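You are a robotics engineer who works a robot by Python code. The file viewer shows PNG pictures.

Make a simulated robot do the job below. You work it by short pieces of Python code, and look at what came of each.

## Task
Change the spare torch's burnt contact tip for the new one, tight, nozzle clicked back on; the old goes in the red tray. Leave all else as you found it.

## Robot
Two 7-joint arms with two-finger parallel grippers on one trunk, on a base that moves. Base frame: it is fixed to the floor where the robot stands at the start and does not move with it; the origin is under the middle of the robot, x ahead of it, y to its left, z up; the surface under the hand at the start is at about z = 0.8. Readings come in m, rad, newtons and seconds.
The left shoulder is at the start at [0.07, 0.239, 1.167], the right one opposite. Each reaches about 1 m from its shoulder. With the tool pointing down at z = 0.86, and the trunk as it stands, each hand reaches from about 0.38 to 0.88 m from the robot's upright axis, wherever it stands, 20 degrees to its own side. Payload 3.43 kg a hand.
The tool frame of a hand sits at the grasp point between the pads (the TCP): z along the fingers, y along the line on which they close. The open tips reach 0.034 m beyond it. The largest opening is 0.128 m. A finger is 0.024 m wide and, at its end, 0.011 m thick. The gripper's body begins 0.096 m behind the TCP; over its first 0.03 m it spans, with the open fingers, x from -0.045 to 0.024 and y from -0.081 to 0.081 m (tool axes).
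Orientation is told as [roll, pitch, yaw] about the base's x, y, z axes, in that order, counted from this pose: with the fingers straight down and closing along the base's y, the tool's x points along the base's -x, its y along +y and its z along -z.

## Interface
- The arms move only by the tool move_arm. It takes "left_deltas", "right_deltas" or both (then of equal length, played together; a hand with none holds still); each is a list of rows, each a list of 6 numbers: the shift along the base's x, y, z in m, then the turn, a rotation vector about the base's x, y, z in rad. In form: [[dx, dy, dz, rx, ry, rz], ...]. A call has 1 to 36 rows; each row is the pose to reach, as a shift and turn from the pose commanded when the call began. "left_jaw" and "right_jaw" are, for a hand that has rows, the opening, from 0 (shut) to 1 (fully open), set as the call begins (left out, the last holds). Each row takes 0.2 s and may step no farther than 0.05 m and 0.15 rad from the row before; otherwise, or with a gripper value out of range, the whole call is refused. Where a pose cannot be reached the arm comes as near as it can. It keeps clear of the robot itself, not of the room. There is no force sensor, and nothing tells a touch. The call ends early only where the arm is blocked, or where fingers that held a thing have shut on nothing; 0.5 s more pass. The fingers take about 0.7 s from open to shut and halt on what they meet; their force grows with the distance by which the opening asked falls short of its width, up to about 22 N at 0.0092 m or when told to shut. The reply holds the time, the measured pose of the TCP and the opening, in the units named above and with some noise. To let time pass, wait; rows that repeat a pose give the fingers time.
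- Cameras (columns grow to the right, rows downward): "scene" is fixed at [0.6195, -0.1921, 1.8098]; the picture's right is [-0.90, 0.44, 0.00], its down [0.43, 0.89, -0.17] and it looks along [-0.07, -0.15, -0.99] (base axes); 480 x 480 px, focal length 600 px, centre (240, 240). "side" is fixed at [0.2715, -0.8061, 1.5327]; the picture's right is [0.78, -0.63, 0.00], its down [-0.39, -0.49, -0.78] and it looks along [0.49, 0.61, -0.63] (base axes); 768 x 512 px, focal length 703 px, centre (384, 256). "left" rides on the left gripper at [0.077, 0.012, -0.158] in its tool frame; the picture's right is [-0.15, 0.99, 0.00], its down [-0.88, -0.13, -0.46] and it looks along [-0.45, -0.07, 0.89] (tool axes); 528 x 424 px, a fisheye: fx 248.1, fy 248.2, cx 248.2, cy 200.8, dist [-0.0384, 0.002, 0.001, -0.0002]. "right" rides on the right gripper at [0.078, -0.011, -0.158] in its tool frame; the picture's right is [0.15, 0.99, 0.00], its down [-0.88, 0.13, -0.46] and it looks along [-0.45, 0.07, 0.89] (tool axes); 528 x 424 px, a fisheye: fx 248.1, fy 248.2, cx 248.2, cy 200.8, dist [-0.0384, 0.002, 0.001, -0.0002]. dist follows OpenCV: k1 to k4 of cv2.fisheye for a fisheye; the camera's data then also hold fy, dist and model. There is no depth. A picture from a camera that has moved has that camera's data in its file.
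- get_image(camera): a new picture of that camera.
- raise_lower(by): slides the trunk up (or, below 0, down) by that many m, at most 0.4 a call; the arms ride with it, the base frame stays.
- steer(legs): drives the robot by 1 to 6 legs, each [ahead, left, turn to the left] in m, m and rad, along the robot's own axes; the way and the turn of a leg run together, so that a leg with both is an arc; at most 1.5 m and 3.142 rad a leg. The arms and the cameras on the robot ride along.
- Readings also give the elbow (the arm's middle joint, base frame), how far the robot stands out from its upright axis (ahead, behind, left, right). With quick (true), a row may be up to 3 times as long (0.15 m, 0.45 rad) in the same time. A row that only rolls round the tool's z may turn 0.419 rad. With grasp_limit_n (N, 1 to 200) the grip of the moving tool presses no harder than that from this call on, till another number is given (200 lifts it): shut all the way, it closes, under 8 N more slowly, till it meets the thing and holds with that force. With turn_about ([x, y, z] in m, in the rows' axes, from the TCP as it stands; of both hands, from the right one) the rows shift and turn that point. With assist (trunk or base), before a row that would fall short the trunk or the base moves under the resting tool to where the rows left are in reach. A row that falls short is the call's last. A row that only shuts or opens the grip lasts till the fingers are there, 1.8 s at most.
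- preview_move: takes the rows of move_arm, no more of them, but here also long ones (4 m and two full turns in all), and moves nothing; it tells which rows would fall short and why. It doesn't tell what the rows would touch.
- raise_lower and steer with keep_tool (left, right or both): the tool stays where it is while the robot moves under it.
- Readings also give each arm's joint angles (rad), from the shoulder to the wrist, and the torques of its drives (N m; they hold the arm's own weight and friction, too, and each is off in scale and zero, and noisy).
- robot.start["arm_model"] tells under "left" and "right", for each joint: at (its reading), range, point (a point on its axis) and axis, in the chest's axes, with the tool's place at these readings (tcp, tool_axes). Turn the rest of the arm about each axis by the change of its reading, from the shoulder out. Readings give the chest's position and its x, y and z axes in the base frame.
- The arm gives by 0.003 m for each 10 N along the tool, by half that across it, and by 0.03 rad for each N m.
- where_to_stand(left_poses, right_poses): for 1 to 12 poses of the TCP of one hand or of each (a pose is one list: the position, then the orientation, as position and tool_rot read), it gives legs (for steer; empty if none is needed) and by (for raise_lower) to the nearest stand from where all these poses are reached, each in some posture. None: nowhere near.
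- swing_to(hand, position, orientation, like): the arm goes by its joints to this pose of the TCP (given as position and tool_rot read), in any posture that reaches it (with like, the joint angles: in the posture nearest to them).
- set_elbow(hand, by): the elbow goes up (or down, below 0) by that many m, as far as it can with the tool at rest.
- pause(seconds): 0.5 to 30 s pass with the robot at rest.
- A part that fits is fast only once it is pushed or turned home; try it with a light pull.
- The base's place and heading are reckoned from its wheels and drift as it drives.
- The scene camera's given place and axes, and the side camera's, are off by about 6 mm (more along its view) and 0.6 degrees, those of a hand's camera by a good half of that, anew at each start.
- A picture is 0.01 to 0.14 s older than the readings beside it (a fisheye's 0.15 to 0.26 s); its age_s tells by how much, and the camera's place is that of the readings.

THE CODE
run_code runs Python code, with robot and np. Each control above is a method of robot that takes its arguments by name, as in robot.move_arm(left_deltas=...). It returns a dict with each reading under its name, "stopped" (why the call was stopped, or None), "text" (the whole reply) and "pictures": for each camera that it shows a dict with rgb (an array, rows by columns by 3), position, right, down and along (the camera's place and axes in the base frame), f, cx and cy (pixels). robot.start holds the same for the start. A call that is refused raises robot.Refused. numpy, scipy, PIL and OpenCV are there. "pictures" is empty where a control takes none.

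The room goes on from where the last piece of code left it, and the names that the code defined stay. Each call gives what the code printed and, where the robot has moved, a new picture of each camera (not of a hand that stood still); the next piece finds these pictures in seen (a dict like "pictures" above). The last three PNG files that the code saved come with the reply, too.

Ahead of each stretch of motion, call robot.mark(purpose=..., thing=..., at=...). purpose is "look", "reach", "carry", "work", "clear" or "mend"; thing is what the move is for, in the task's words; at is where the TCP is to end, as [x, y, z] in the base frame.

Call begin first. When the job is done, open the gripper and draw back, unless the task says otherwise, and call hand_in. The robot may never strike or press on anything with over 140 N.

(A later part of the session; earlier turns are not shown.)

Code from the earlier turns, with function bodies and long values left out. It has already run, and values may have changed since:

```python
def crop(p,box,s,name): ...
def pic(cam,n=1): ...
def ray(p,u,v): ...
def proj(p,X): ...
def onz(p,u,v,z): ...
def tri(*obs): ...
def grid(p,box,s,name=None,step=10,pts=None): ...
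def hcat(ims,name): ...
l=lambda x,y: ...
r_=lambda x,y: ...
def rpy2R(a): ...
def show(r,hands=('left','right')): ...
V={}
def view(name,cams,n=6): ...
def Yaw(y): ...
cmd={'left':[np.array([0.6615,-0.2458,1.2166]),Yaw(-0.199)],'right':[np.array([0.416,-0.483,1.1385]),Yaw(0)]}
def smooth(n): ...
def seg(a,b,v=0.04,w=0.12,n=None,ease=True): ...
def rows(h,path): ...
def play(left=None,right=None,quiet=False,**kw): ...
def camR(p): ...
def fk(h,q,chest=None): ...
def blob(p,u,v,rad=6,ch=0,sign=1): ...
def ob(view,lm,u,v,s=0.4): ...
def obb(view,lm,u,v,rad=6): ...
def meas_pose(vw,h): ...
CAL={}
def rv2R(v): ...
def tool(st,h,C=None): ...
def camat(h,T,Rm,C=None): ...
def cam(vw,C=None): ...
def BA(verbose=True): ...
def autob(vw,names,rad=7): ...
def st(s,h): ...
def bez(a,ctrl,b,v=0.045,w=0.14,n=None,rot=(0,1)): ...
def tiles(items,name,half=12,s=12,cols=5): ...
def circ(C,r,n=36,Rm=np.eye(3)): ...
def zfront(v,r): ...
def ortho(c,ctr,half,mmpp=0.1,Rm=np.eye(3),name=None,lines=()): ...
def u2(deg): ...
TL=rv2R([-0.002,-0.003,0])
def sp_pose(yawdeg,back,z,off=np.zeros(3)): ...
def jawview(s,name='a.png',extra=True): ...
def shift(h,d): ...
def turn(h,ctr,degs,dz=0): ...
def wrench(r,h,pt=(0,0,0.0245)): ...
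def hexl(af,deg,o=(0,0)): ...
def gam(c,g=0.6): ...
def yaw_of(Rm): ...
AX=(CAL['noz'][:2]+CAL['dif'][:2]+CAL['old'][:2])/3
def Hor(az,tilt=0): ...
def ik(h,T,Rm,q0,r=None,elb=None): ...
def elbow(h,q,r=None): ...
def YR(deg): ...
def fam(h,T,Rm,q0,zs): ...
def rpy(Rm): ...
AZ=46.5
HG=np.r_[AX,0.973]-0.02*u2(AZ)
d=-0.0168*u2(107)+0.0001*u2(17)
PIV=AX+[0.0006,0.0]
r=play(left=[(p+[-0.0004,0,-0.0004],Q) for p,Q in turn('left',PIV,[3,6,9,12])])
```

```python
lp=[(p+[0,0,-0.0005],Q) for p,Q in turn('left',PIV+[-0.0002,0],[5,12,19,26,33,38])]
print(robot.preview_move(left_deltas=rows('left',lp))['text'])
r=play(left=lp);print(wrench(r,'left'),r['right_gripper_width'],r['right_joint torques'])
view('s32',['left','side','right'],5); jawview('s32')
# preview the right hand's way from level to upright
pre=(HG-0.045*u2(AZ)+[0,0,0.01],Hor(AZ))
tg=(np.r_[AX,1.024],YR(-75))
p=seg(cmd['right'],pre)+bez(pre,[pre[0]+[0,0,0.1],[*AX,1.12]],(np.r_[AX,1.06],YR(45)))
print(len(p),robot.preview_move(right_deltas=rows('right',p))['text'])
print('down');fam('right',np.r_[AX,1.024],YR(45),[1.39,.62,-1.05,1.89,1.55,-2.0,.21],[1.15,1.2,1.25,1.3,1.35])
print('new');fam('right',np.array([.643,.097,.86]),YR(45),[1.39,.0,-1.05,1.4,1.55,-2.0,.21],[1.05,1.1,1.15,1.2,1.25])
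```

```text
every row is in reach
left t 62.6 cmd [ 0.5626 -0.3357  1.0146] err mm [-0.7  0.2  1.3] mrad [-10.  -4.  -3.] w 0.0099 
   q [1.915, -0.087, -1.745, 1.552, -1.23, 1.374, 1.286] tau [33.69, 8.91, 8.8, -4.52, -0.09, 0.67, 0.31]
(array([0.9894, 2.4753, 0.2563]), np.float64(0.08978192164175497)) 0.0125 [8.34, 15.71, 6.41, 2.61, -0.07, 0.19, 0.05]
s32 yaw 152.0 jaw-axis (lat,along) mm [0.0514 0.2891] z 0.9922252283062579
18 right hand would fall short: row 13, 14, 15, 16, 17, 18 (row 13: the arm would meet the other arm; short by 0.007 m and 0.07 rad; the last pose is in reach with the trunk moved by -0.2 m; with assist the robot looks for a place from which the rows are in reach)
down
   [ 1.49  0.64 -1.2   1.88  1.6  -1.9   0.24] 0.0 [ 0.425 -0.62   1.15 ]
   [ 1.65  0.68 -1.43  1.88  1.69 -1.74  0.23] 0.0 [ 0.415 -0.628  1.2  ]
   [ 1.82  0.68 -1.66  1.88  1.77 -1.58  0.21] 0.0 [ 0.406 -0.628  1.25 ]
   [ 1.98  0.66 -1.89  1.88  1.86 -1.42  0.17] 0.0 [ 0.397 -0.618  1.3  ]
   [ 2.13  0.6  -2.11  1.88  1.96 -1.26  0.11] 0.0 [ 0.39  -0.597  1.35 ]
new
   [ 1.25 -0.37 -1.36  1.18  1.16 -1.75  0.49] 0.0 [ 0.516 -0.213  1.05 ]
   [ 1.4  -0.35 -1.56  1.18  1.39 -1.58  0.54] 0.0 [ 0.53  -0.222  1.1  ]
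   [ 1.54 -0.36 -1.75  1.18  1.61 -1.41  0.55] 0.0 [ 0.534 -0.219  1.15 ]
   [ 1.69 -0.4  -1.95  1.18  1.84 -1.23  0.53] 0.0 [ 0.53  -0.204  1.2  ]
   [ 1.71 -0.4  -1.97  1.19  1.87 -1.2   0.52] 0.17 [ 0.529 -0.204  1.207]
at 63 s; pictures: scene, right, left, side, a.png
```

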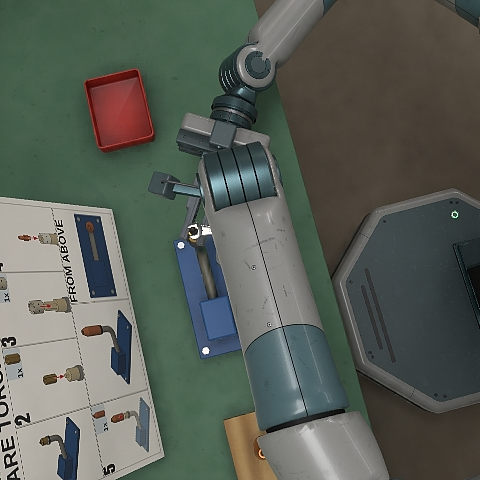

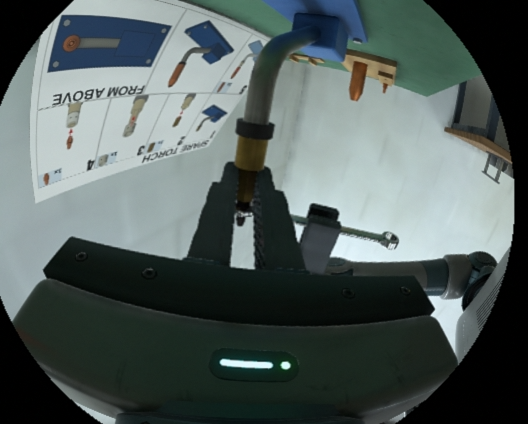

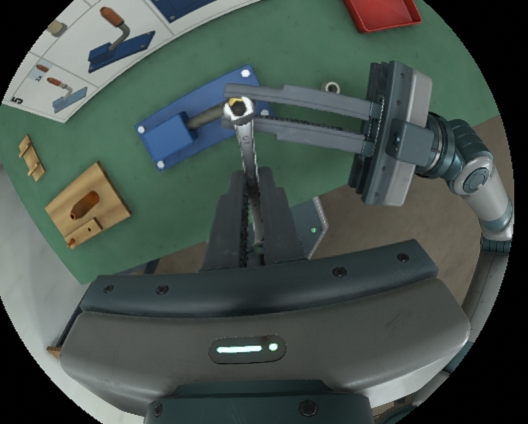

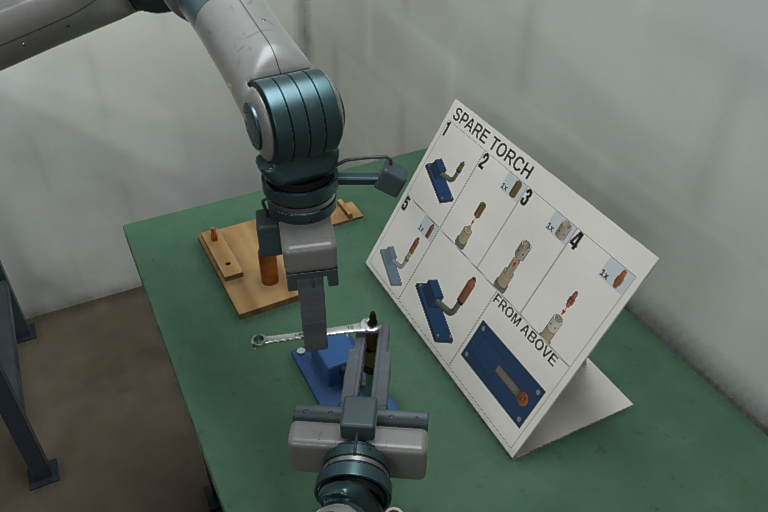

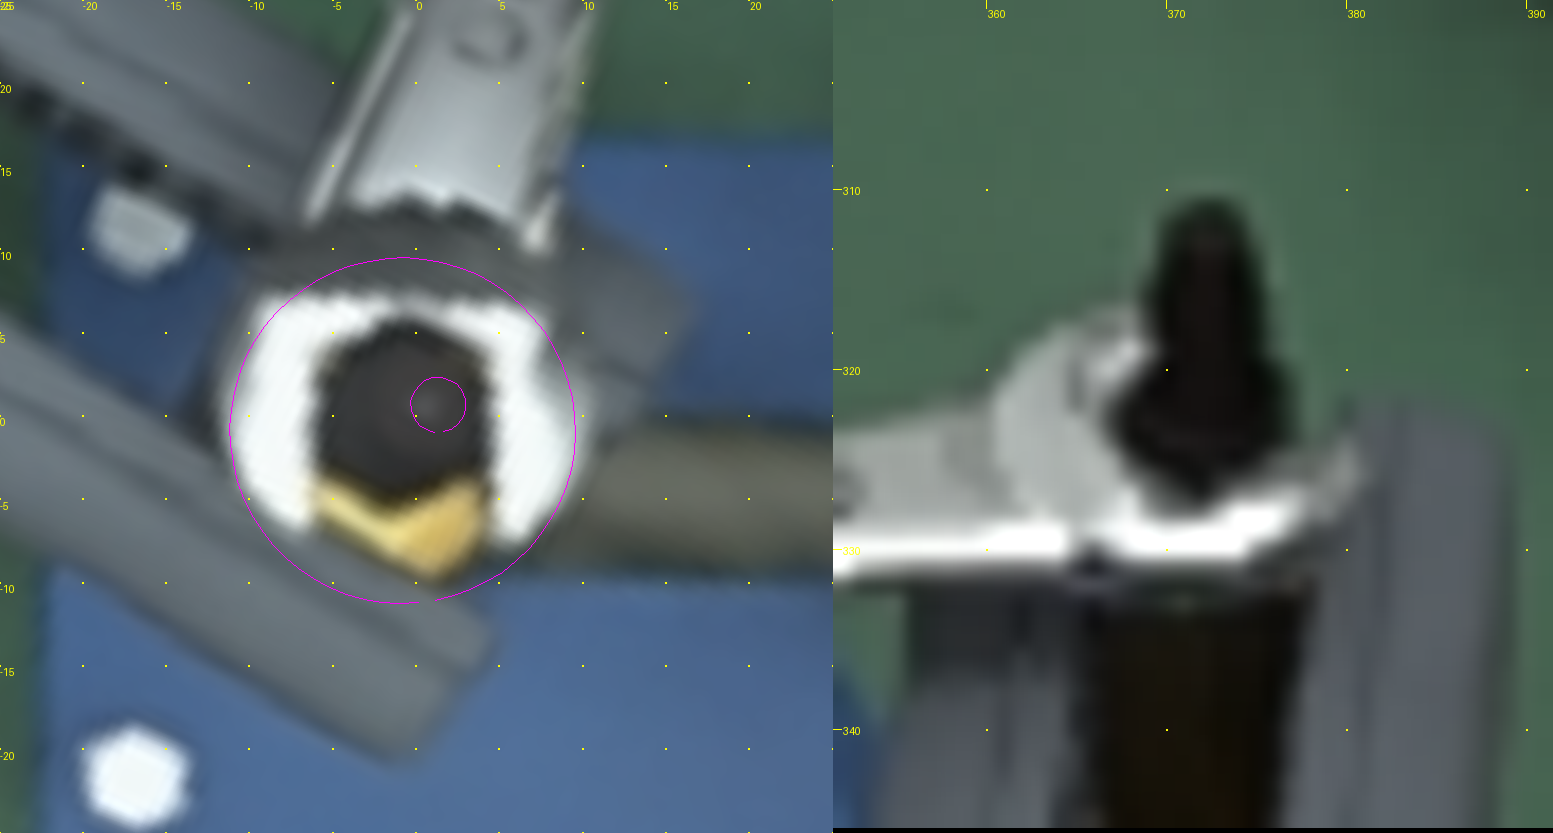

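```python
LFAR=(np.array([0.82,0.23,1.05]),TL@Yaw(np.radians(170)))
robot.mark(purpose='clear',thing='spanner',at=LFAR[0].tolist())
p0=turn('left',PIV,[-1.0])[0]
l1=[(p0[0]+u2(168)*d,p0[1]) for d in (0.003,0.009,0.02)]
lp=l1+bez(l1[-1],[[0.52,-0.25,1.03]],LFAR,v=0.05)
print(len(lp),robot.preview_move(left_deltas=rows('left',lp))['text'])
pre=(HG-0.045*u2(AZ)+[0,0,0.01],Hor(AZ))
rp=[tuple(cmd['right'])]*3+seg(cmd['right'],pre,n=5)
r=play(left=lp,right=rp,right_jaw=0.22)
view('s33',['left','side','scene','right'],4)
print(r['left_elbow'],r['right_elbow'])
def via(a,b,n,ctrl,f):
    ps=bez(a,ctrl,b,n=n);u=np.arange(1,n+1)/n;u=0.5*u+0.5*(3*u**2-2*u**3)
    return [(p,f(t)) for (p,_),t in zip(ps,u)]
for y1 in (46,-14,-74):
    f=lambda t:rv2R(t*np.array([-0.001,-0.003,0]))@Hor(AZ,90*t)@rv2R([0,0,np.radians(AZ-y1)*t])
    p=via(cmd['right'],(np.r_[AX,1.06],YR(y1)),24,[pre[0]+[0,0,0.08],[*AX,1.1]],f)
    print(y1,np.abs(p[-1][1]-YR(y1)).max(),robot.preview_move(right_deltas=rows('right',p))['text'])
```

```text
21 every row is in reach
left t 67.3 cmd [0.82 0.23 1.05] err mm [-1.8  1.2 -0.3] mrad [-3.  6.  5.] w 0.0098 
   q [1.972, 0.935, -1.887, 1.449, -1.337, 1.609, 0.508] tau [33.48, -5.19, 10.88, -3.21, -0.05, 0.09, 0.0]
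right t 67.3 cmd [ 0.573  -0.4111  0.983 ] err mm [ 1.   0.6 -0.2] mrad [-0.  1. -2.] w 0.0287 
   q [0.049, 1.049, -0.222, 2.147, 2.279, -0.424, -1.204] tau [8.44, 17.33, 7.44, 4.22, 0.32, 0.21, 0.03]
[0.5319, 0.4172, 1.2675] [0.0898, -0.6876, 0.9495]
46 1.1102230246251565e-16 every row is in reach
-14 1.3877787807814457e-16 every row is in reach
-74 3.3306690738754696e-16 every row is in reach
at 67 s; pictures: scene, right, left, side
```

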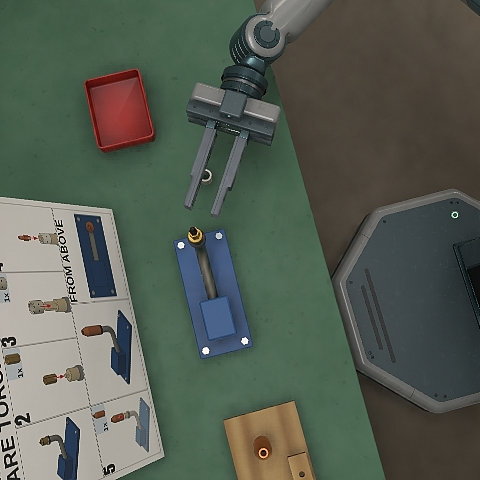

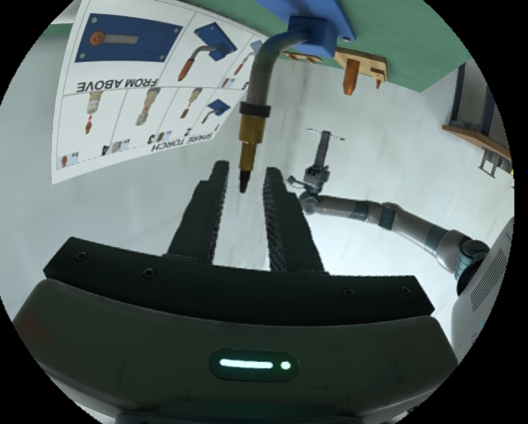

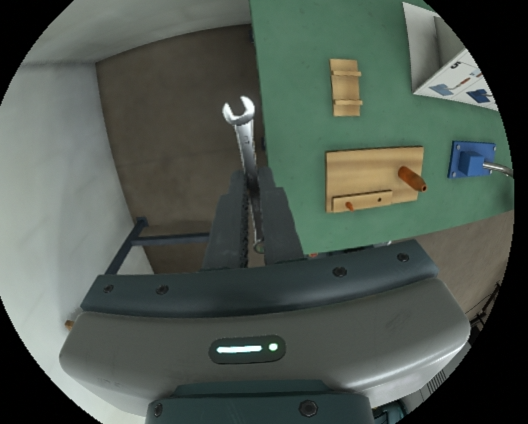

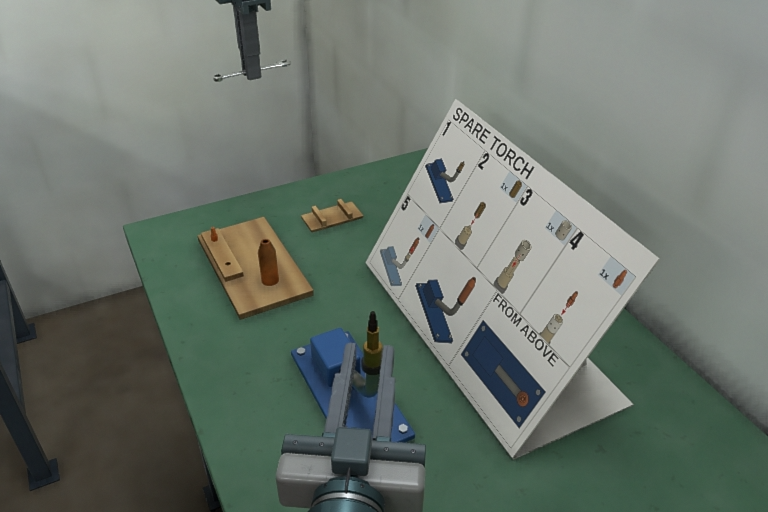

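```python
robot.mark(purpose='reach',thing='burnt contact tip',at=[*AX,1.0225])
y1=-74;G=AX+[0.001,0]
f=lambda t:rv2R(t*np.array([-0.001,-0.003,0]))@Hor(AZ,90*t)@rv2R([0,0,np.radians(AZ-y1)*t])
p=via(cmd['right'],(np.r_[G,1.055],YR(y1)),23,[pre[0]+[0,0,0.08],[*G,1.1]],f)+[(np.r_[G,z],YR(y1)) for z in (1.04,1.028,1.022)]
print(robot.preview_move(right_deltas=rows('right',p))['text'])
r=play(right=p,right_jaw=0.2);print(r['right_elbow'])
view('s34',['right','side'],6)
autob('s34_right',['b1','b3']);BA(False)
c=cam('s34_right');st('s34','right')
def hex3(af,deg,z,o=None): 
    o=AX if o is None else o
    return np.array([[o[0]+x*1e-3,o[1]+y*1e-3,z] for x,y in hexl(af,deg)])
hcat([grid(gam(c),(215,140,280,220),11,pts=proj(c,np.r_[hex3(12.5,47,.9868),hex3(9.7,46,.9965),[CAL['old']]])),grid(V['s34_side'],(335,290,410,400),8)],'a.png')
```

```text
every row is in reach
right t 73.5 cmd [ 0.6188 -0.364   1.022 ] err mm [ 1.2  0.8 -0.8] mrad [2. 3. 4.] w 0.0253 
   q [1.656, 0.684, -1.428, 1.894, 1.695, -1.735, 2.314] tau [22.3, 1.46, 8.81, -1.11, -0.18, -0.18, 0.13]
[0.4143, -0.6314, 1.199]
s34 right T [ 0.6194 -0.3634  1.0219] rpy [-0.0015  0.0002 -1.2893] T-cmd mm [ 0.7  0.6 -0.1]
at 74 s; pictures: scene, right, side, a.png
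```

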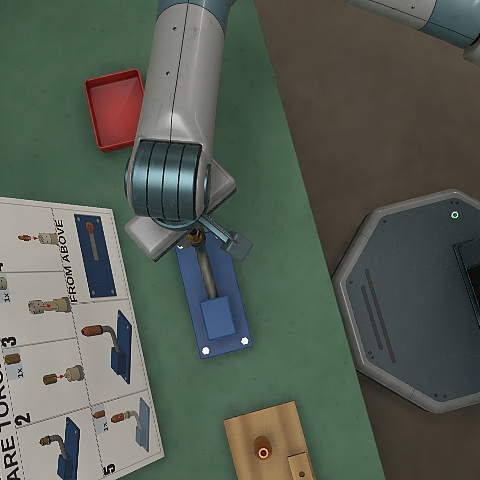

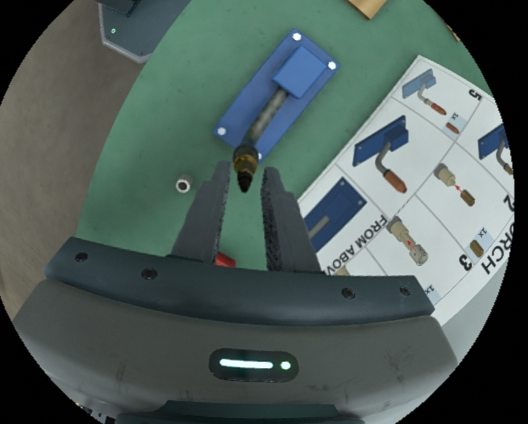

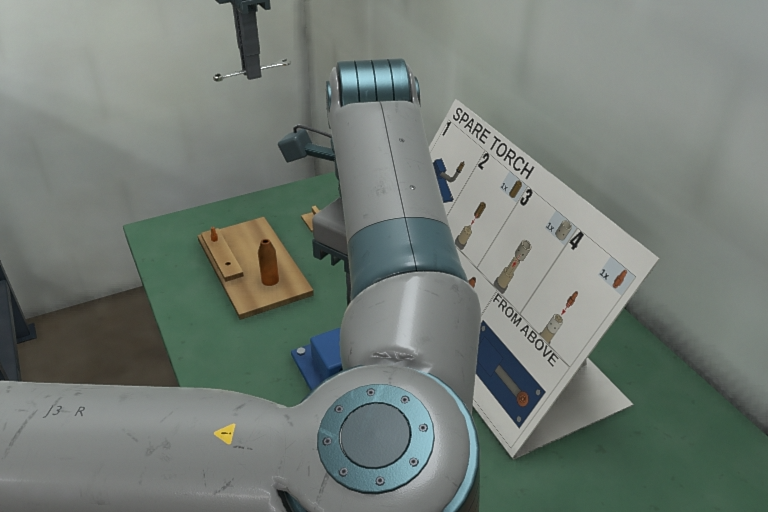

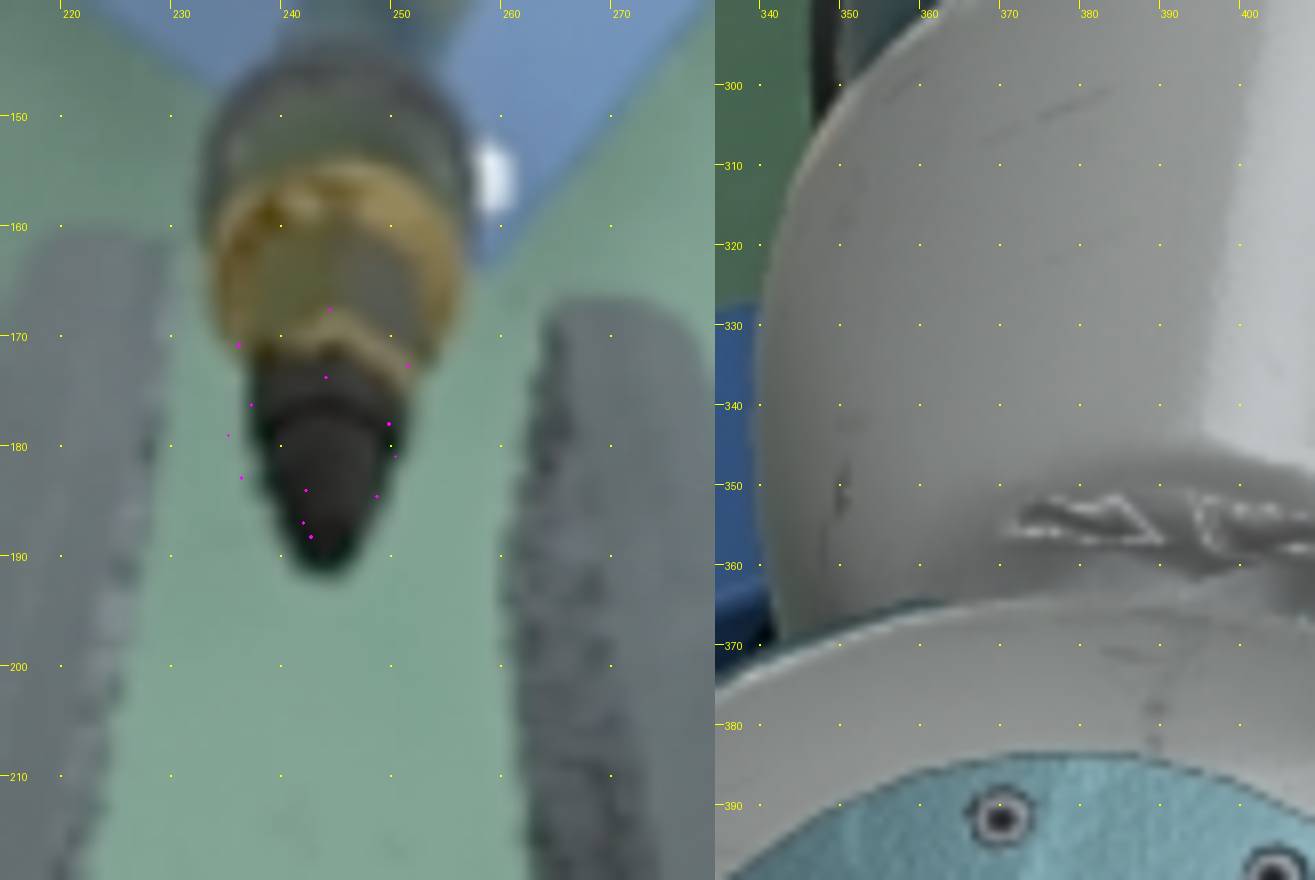

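```python
for s in ['s8','s13','s23','s26','s27','s28','s30','s31','s32','s33']:
    im=V[s+'_side']['rgb'][305:316,371:374,1].astype(float).mean(1);bg=im[:3].mean();fg=im[-2:].mean()
    print(s,round(304.5+((im-fg)/(bg-fg)).sum(),2))
G=np.array([0.6179,-0.3644])
r=play(right=[(np.r_[G,1.0228],YR(-74))],right_jaw=0);print(wrench(r,'right'))
view('s35',['right'],5);st('s35','right')
hcat([grid(gam(V['s35_right']),(215,140,280,220),11),grid(gam(V['s26_side']),(360,305,385,345),18),grid(gam(V['s33_side']),(360,305,385,345),18)],'a.png')
```

```text
s8 311.52
s13 311.41
s23 310.66
s26 311.46
s27 311.38
s28 311.36
s30 311.41
s31 311.51
s32 311.4
s33 311.49
right t 74.2 cmd [ 0.6179 -0.3644  1.0228] err mm [ 0.6  0.2 -1.3] mrad [4. 4. 4.] w 0.0089 
   q [1.656, 0.688, -1.428, 1.895, 1.696, -1.735, 2.314] tau [22.82, 1.76, 8.38, -1.36, -0.53, -0.39, 0.11]
(array([ 0.7461, -1.4925, -0.0112]), np.float64(-0.012124650199445891))
s35 right T [ 0.6184 -0.364   1.0216] rpy [-0.0007  0.0024 -1.2892] T-cmd mm [ 0.5  0.4 -1.2]
at 74 s; pictures: scene, right, side, a.png
```

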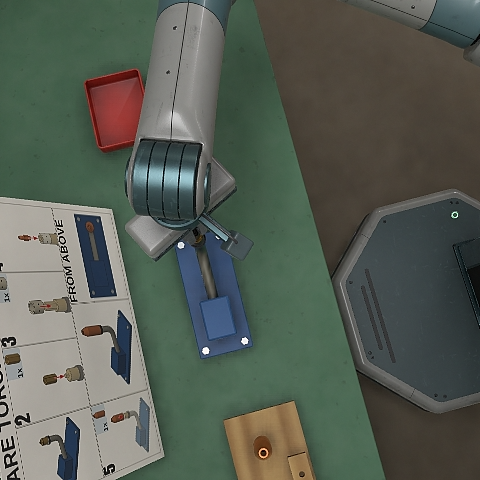

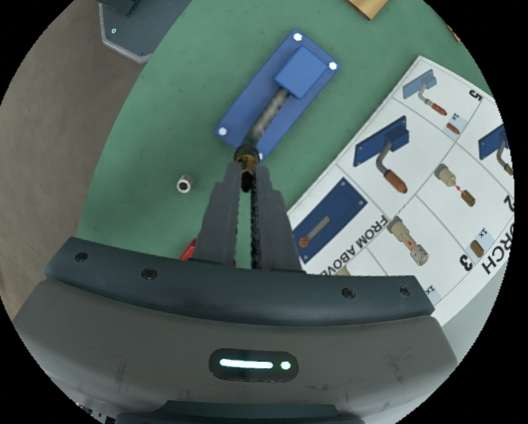

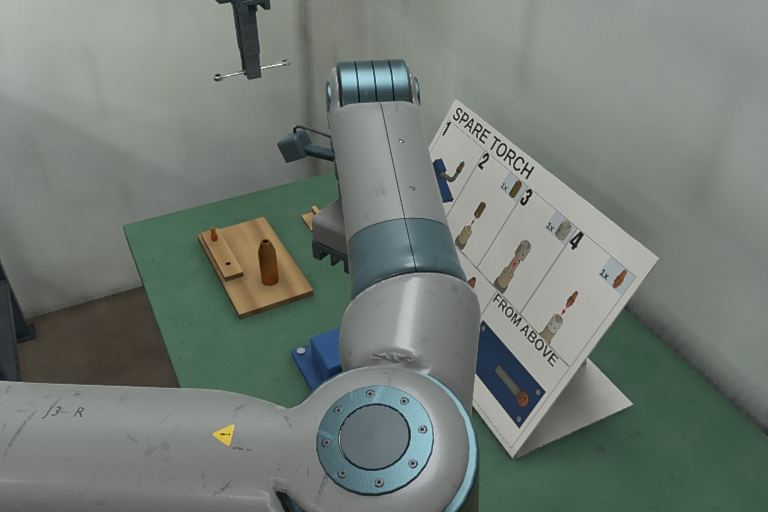

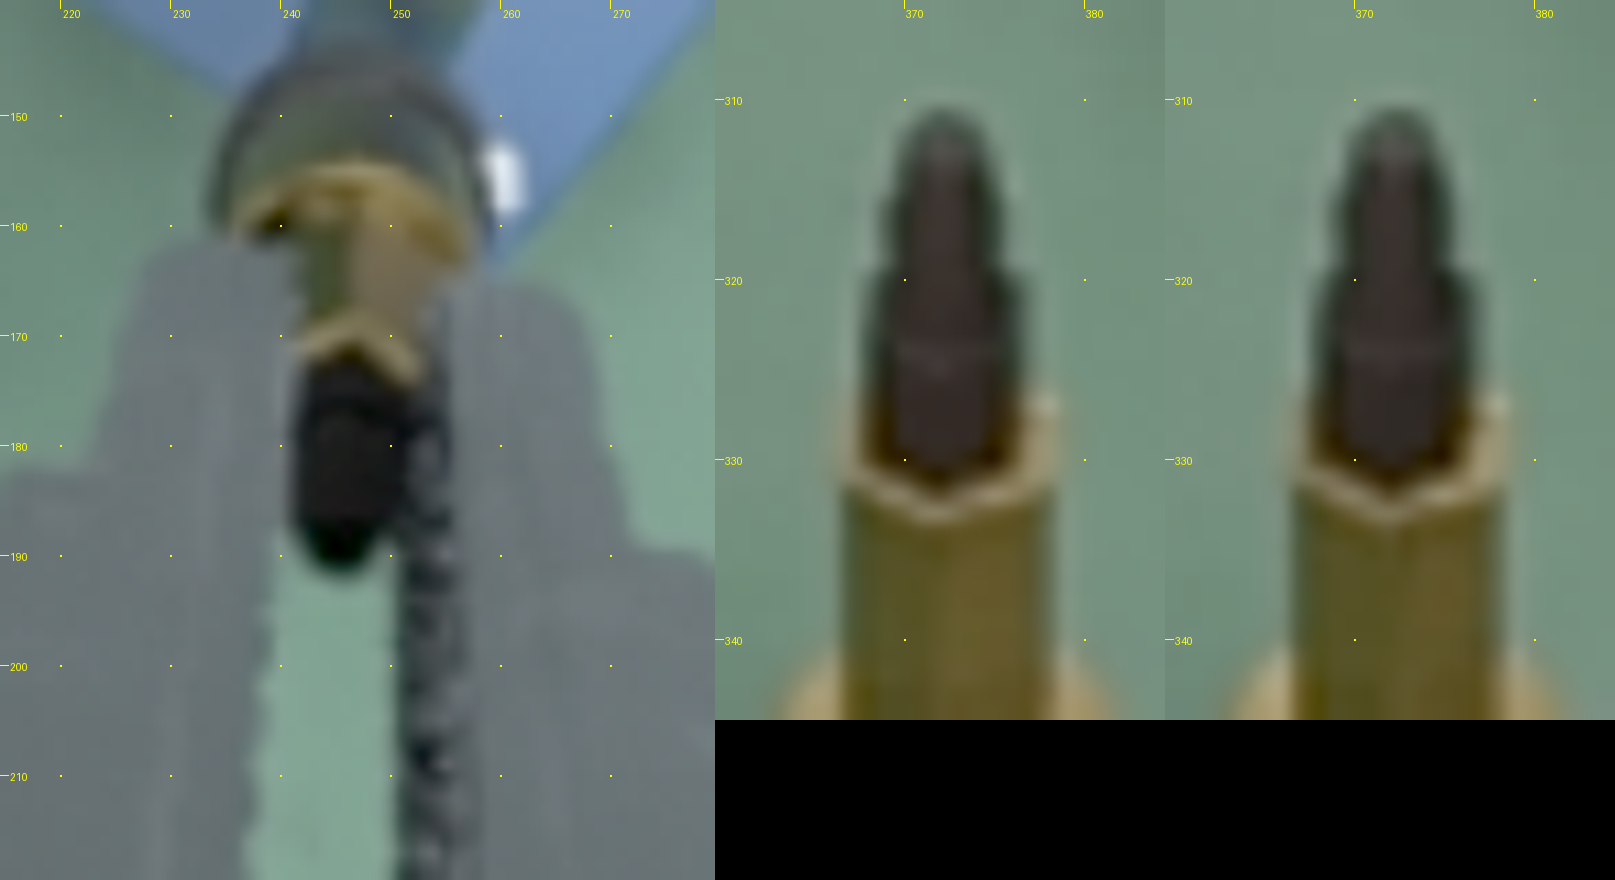

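```python
robot.mark(purpose='work',thing='burnt contact tip',at=[*AX,1.03])
def roll(pos,y0,y1,step=23.5):
    n=int(np.ceil(abs(y1-y0)/step)); return [(np.array(pos),YR(y)) for y in np.linspace(y0,y1,n+1)[1:]]
p=roll(cmd['right'][0],-74,224)+[(cmd['right'][0]+[0,0,0.0028],YR(224))]
print(robot.preview_move(right_deltas=rows('right',p))['text'])
r=play(right=p);print(wrench(r,'right'))
view('s36',['right'],5);st('s36','right')
hcat([grid(gam(V[s+'_right']),(225,140,270,200),14) for s in ['s35','s36']],'a.png')
```

```text
every row is in reach
right t 77.6 cmd [ 0.6179 -0.3644  1.0256] err mm [ 0.5  1.1 -2.1] mrad [-0.  2.  2.] w 0.0089 
   q [1.613, 0.681, -1.361, 1.899, 1.672, -1.78, -2.876] tau [26.05, 1.06, 11.51, -1.01, -0.15, -0.35, 0.04]
(array([-0.3857, -0.6266,  0.0588]), np.float64(0.05864533781299894))
s36 right T [ 0.6184 -0.3638  1.0238] rpy [ 0.0016 -0.0005 -2.3737] T-cmd mm [ 0.5  0.6 -1.8]
at 78 s; pictures: scene, right, side, a.png
```

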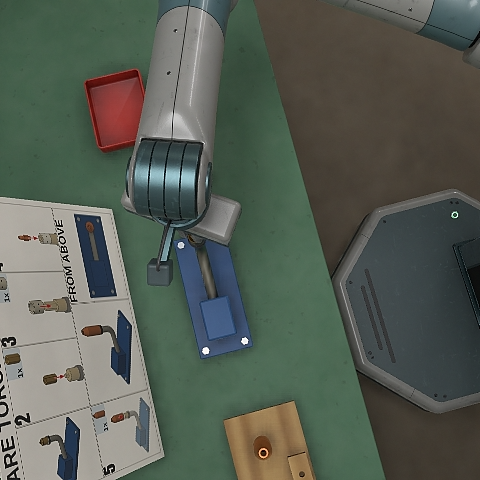

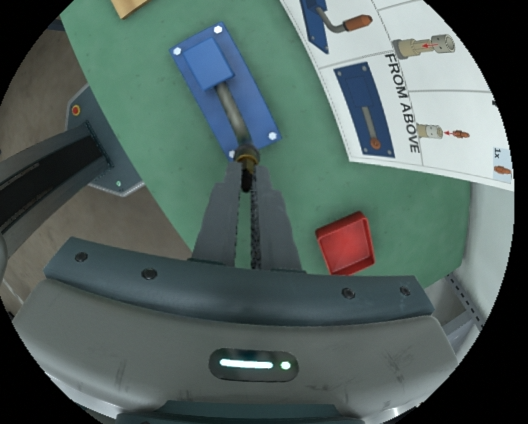

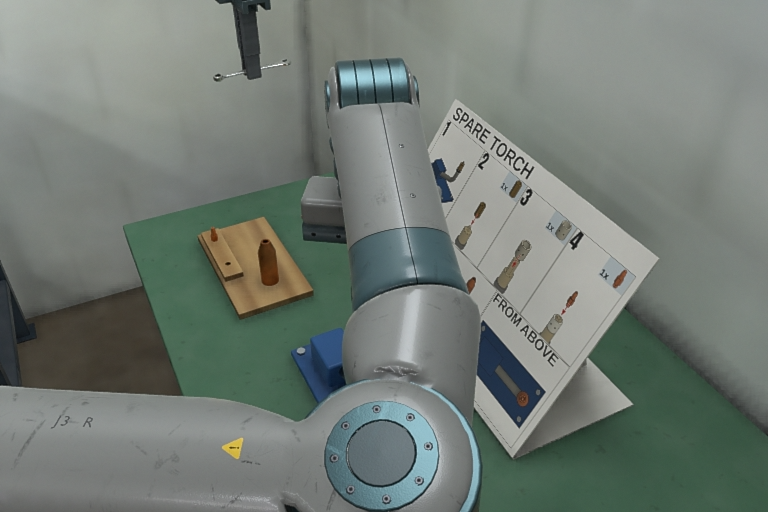

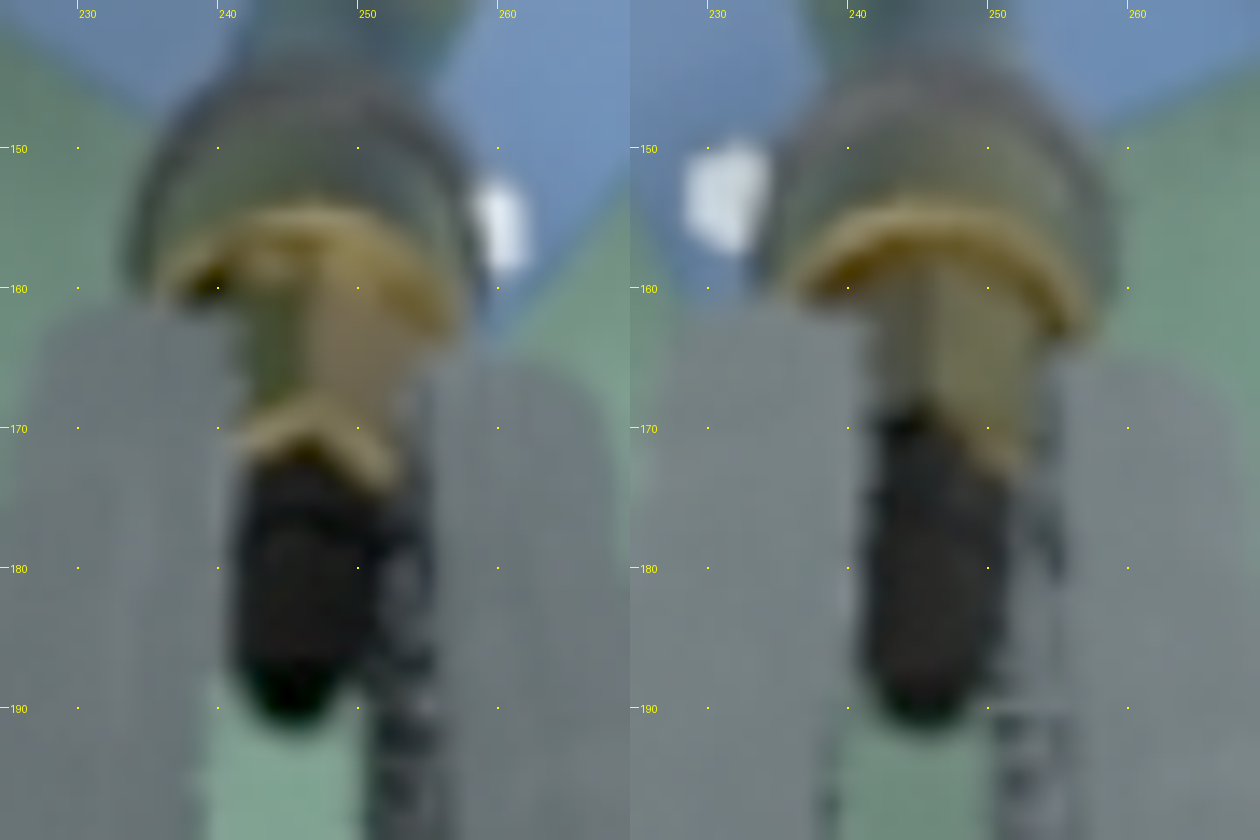

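```python
P_=np.r_[G,1.0245]
r=play(right=[(P_,YR(224))]*2+roll(P_,224,-76),right_jaw=0.17)
view('s37',['right'],6);st('s37','right')
hcat([grid(gam(V[s+'_right']),(225,140,270,200),14) for s in ['s34','s37']],'a.png')
```

```text
right t 81.2 cmd [ 0.6179 -0.3644  1.0245] err mm [-0.3  0.4  0.1] mrad [-1.  3. -3.] w 0.0222 
   q [1.792, 0.693, -1.609, 1.901, 1.759, -1.614, 2.34] tau [22.44, 0.28, 8.97, -1.57, -0.06, -0.01, 0.09]
s37 right T [ 0.6172 -0.3642  1.0249] rpy [-0.0004 -0.0032 -1.331 ] T-cmd mm [-0.7  0.2  0.4]
at 81 s; pictures: scene, right, side, a.png
```

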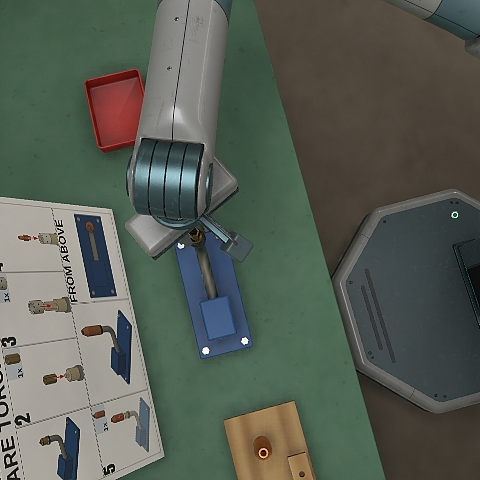

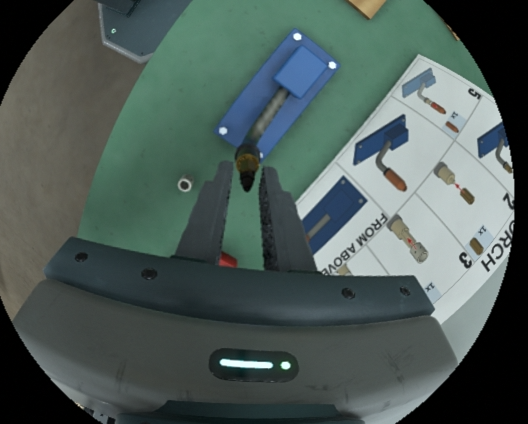

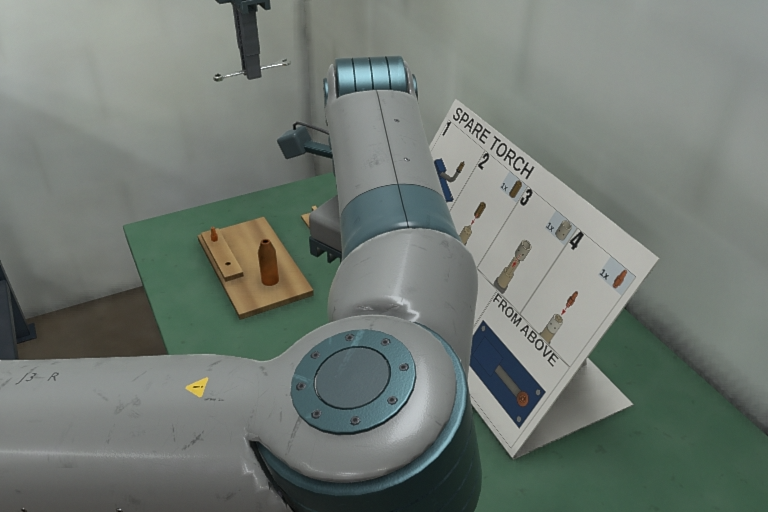

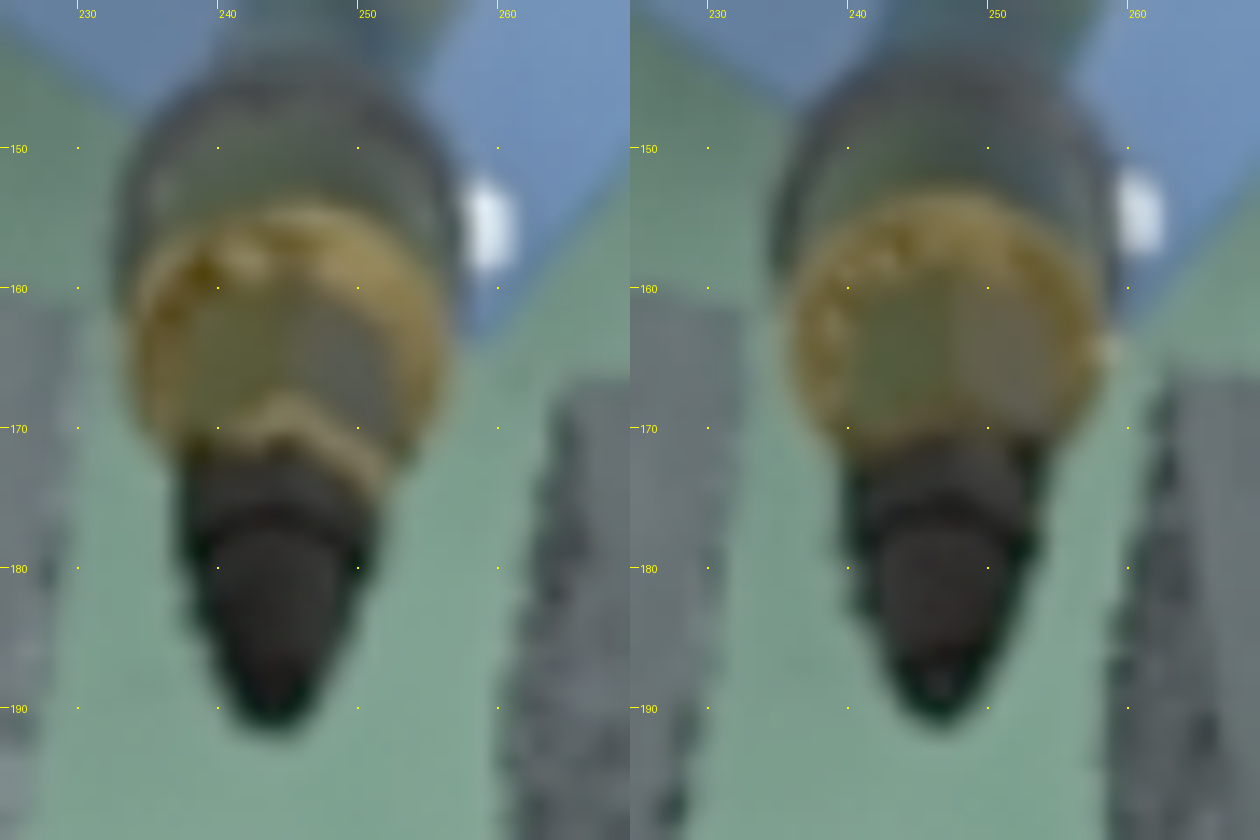

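```python
G=np.array([0.6180,-0.3643]);P_=np.r_[G,1.0245]
r=play(right=[(P_,YR(-76))],right_jaw=0);print(wrench(r,'right'))
p=roll(P_,-76,205)+[(P_+[0,0,0.004],YR(205))]
r=play(right=p);print(wrench(r,'right'))
view('s38',['right'],6);st('s38','right')
hcat([grid(gam(V[s+'_right']),(225,140,270,200),14) for s in ['s36','s38']],'a.png')
```

```text
right t 82.0 cmd [ 0.618  -0.3643  1.0245] err mm [-0.3 -0.5  0.4] mrad [-1.  4. -4.] w 0.0088 
   q [1.792, 0.689, -1.609, 1.895, 1.759, -1.614, 2.34] tau [20.93, -0.64, 7.68, -1.29, -0.08, -0.21, 0.08]
(array([-0.379 ,  0.0056,  0.0187]), np.float64(0.018419909948628094))
right t 85.1 cmd [ 0.618  -0.3643  1.0285] err mm [ 0.5  0.2 -2.6] mrad [ 1. -0.  5.] w 0.0088 
   q [1.637, 0.686, -1.389, 1.899, 1.686, -1.761, -2.55] tau [24.89, 2.61, 10.34, -0.58, -0.01, -0.78, 0.12]
(array([-1.7589, -1.7254, -0.0212]), np.float64(-0.022619106051162248))
s38 right T [ 0.6186 -0.3646  1.0258] rpy [ 0.0016  0.0023 -2.701 ] T-cmd mm [ 0.6 -0.3 -2.7]
at 85 s; pictures: scene, right, side, a.png
```

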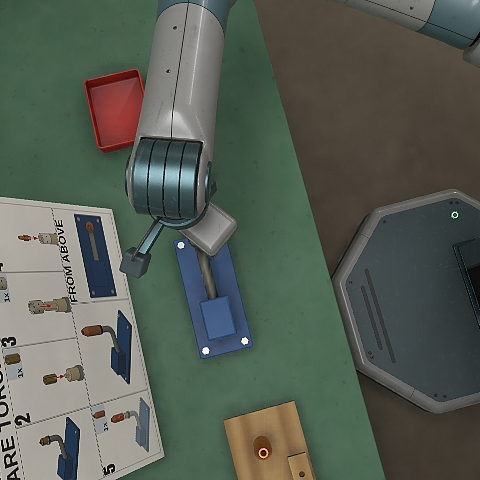

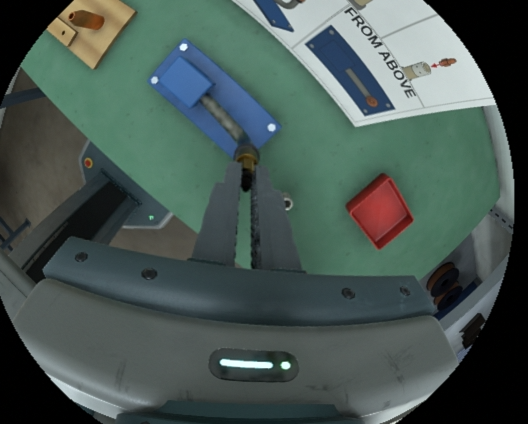

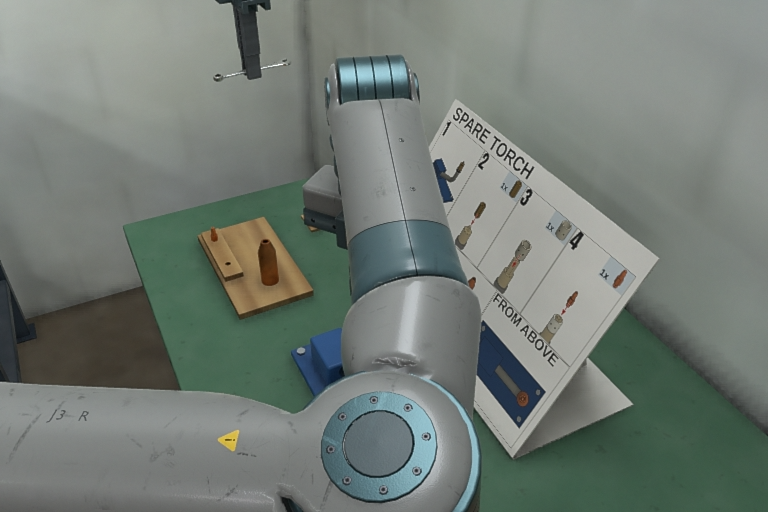

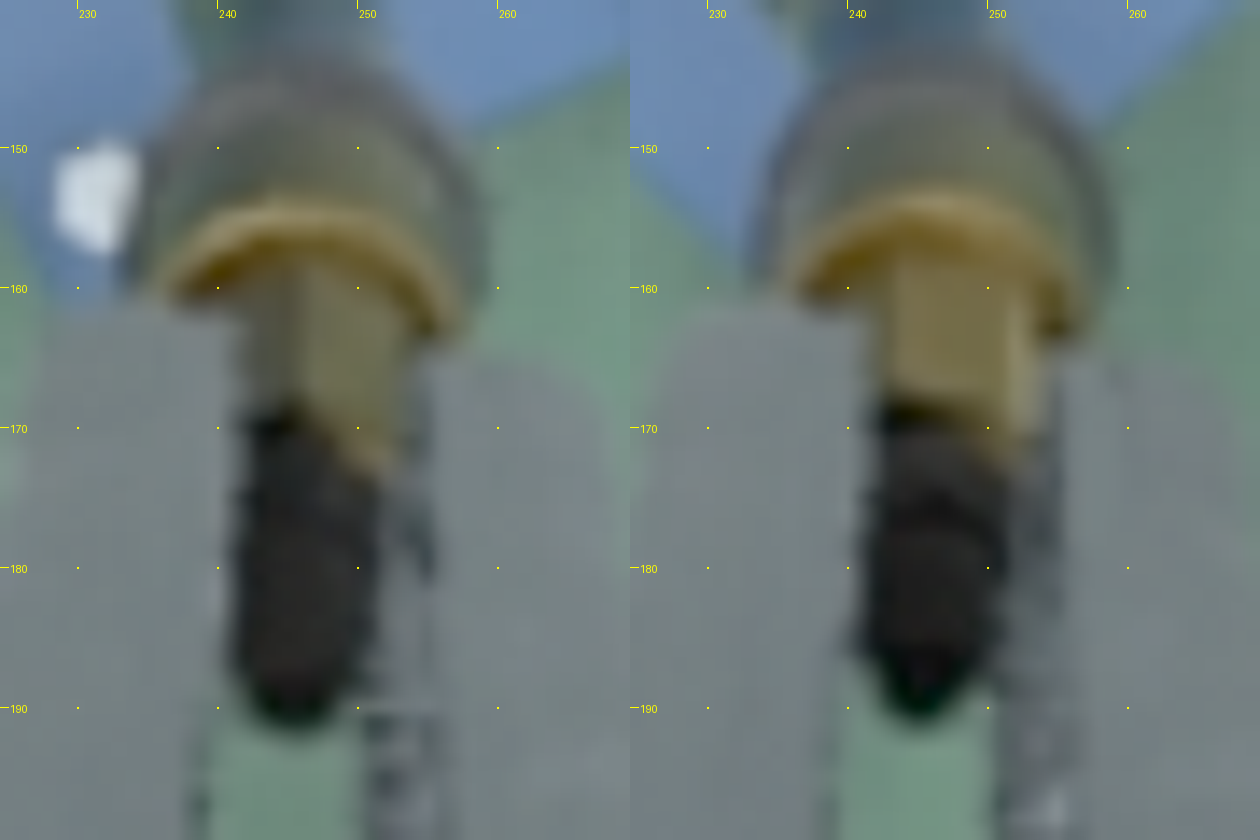

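```python
def unscrew(z,y_end,y0,y1,s):
    P_=np.r_[G,z]
    r=play(right=[(P_,YR(y_end))]*2+roll(P_,y_end,y0),right_jaw=0.17)
    r=play(right=[(P_,YR(y0))],right_jaw=0)
    r=play(right=roll(P_,y0,y1)+[(P_+[0,0,0.004],YR(y1))]);print(wrench(r,'right'))
    view(s,['right'],5);st(s,'right')
unscrew(1.0256,205,-95,225,'s39')
hcat([grid(gam(V[s+'_right']),(225,140,270,200),14) for s in ['s38','s39']],'a.png')
```

```text
right t 88.7 cmd [ 0.618  -0.3643  1.0256] err mm [ 0.1 -0.2  0.3] mrad [-3.  5. -1.] w 0.0218 
   q [1.82, 0.689, -1.646, 1.894, 1.777, -1.592, 2.66] tau [22.37, -1.12, 8.11, -2.01, -0.13, -0.2, 0.04]
right t 89.5 cmd [ 0.618  -0.3643  1.0256] err mm [ 0.  -0.6  1. ] mrad [ 4.  1. -4.] w 0.0091 
   q [1.819, 0.695, -1.642, 1.897, 1.777, -1.588, 2.662] tau [22.04, -0.05, 8.22, -0.58, 0.41, -0.28, 0.14]
right t 93.1 cmd [ 0.618  -0.3643  1.0296] err mm [ 0.  -0.1 -1.9] mrad [-1. -3.  2.] w 0.0091 
   q [1.62, 0.681, -1.361, 1.899, 1.677, -1.784, -2.894] tau [24.41, 1.09, 10.15, -1.36, -0.05, -0.26, 0.02]
(array([-0.5321, -0.1391,  0.0788]), np.float64(0.07849635672714367))
s39 right T [ 0.6178 -0.3639  1.0279] rpy [ 0.0051  0.0016 -2.3543] T-cmd mm [-0.2  0.4 -1.7]
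at 93 s; pictures: scene, right, side, a.png
```

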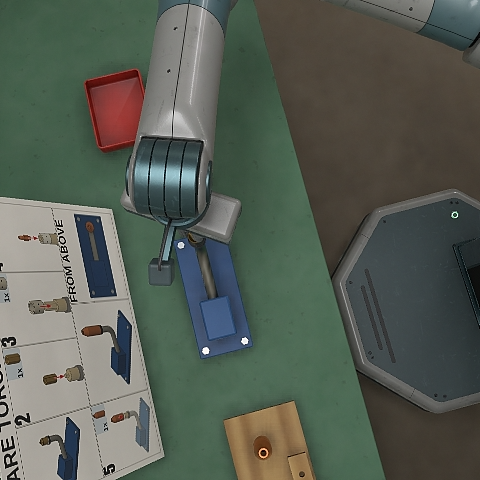

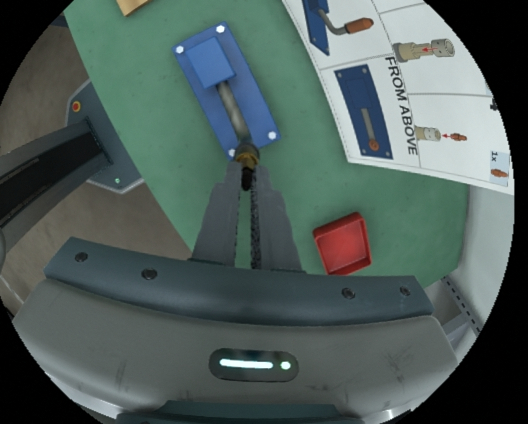

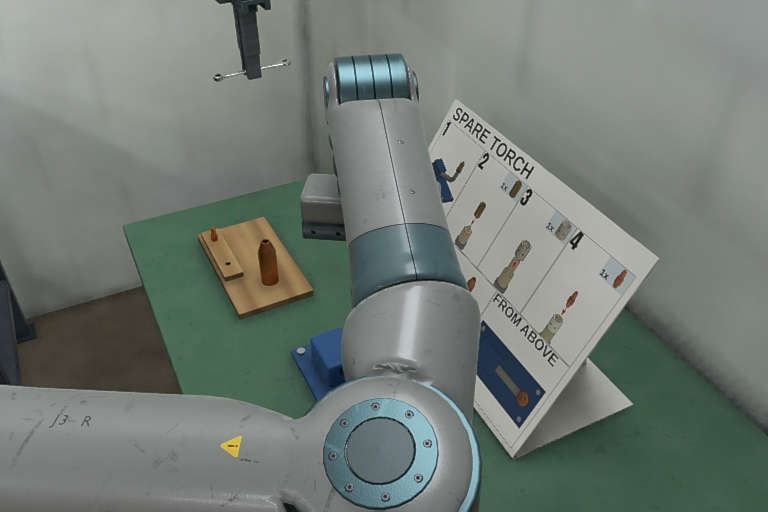

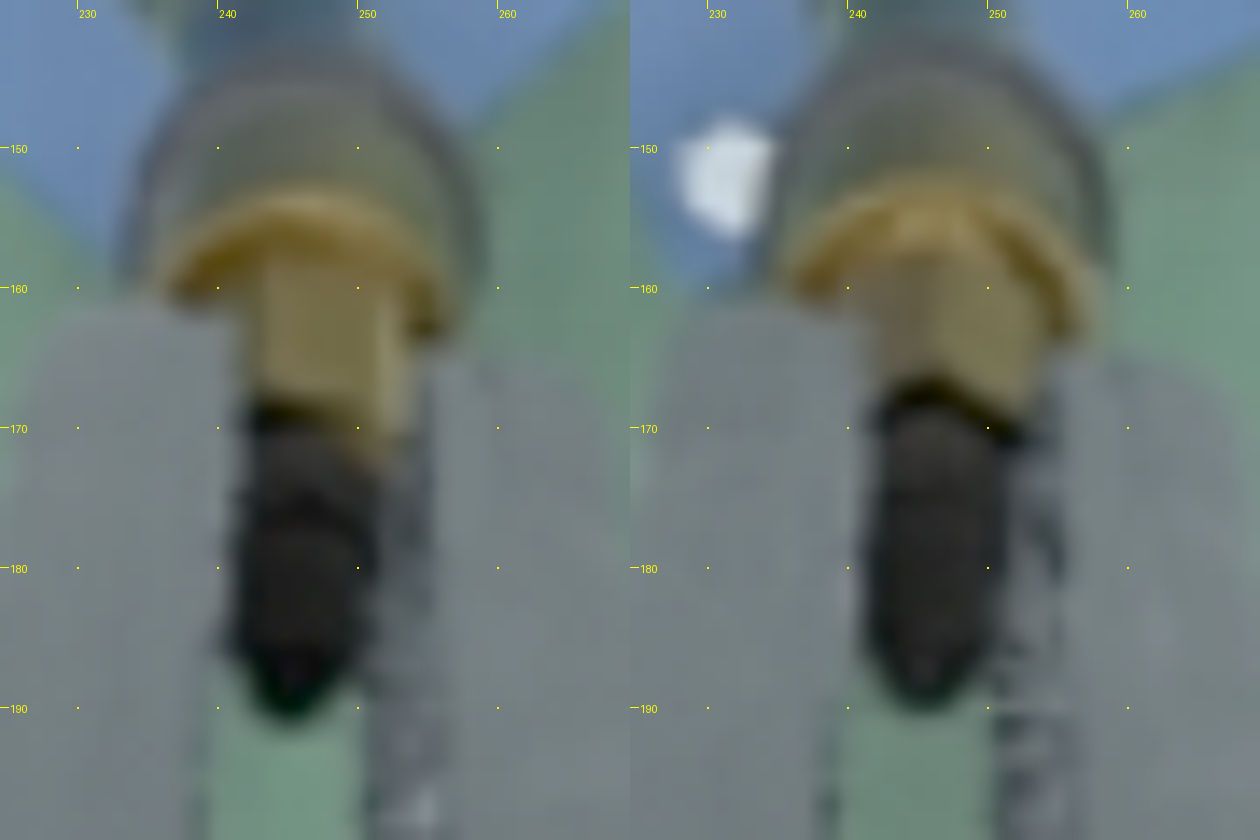

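```python
r=play(right=[shift('right',[0,0,0.002])]);print(wrench(r,'right'))
view('s40',['right'],5);st('s40','right')
hcat([grid(gam(V[s+'_right']),(225,140,270,200),14) for s in ['s39','s40']],'a.png')
```

```text
right t 93.5 cmd [ 0.618  -0.3643  1.0316] err mm [ 0.1  0.  -3.9] mrad [-2.  2.  2.] w 0.0091 
   q [1.621, 0.679, -1.361, 1.897, 1.679, -1.785, -2.894] tau [27.39, 0.21, 12.13, -1.13, -0.2, 0.0, 0.1]
(array([ 0.4283,  0.4545, -0.0013]), np.float64(-0.0009800961990138934))
s40 right T [ 0.6184 -0.3643  1.0282] rpy [ 0.0023 -0.0013 -2.3555] T-cmd mm [ 0.4  0.  -3.4]
at 94 s; pictures: scene, side, a.png
```

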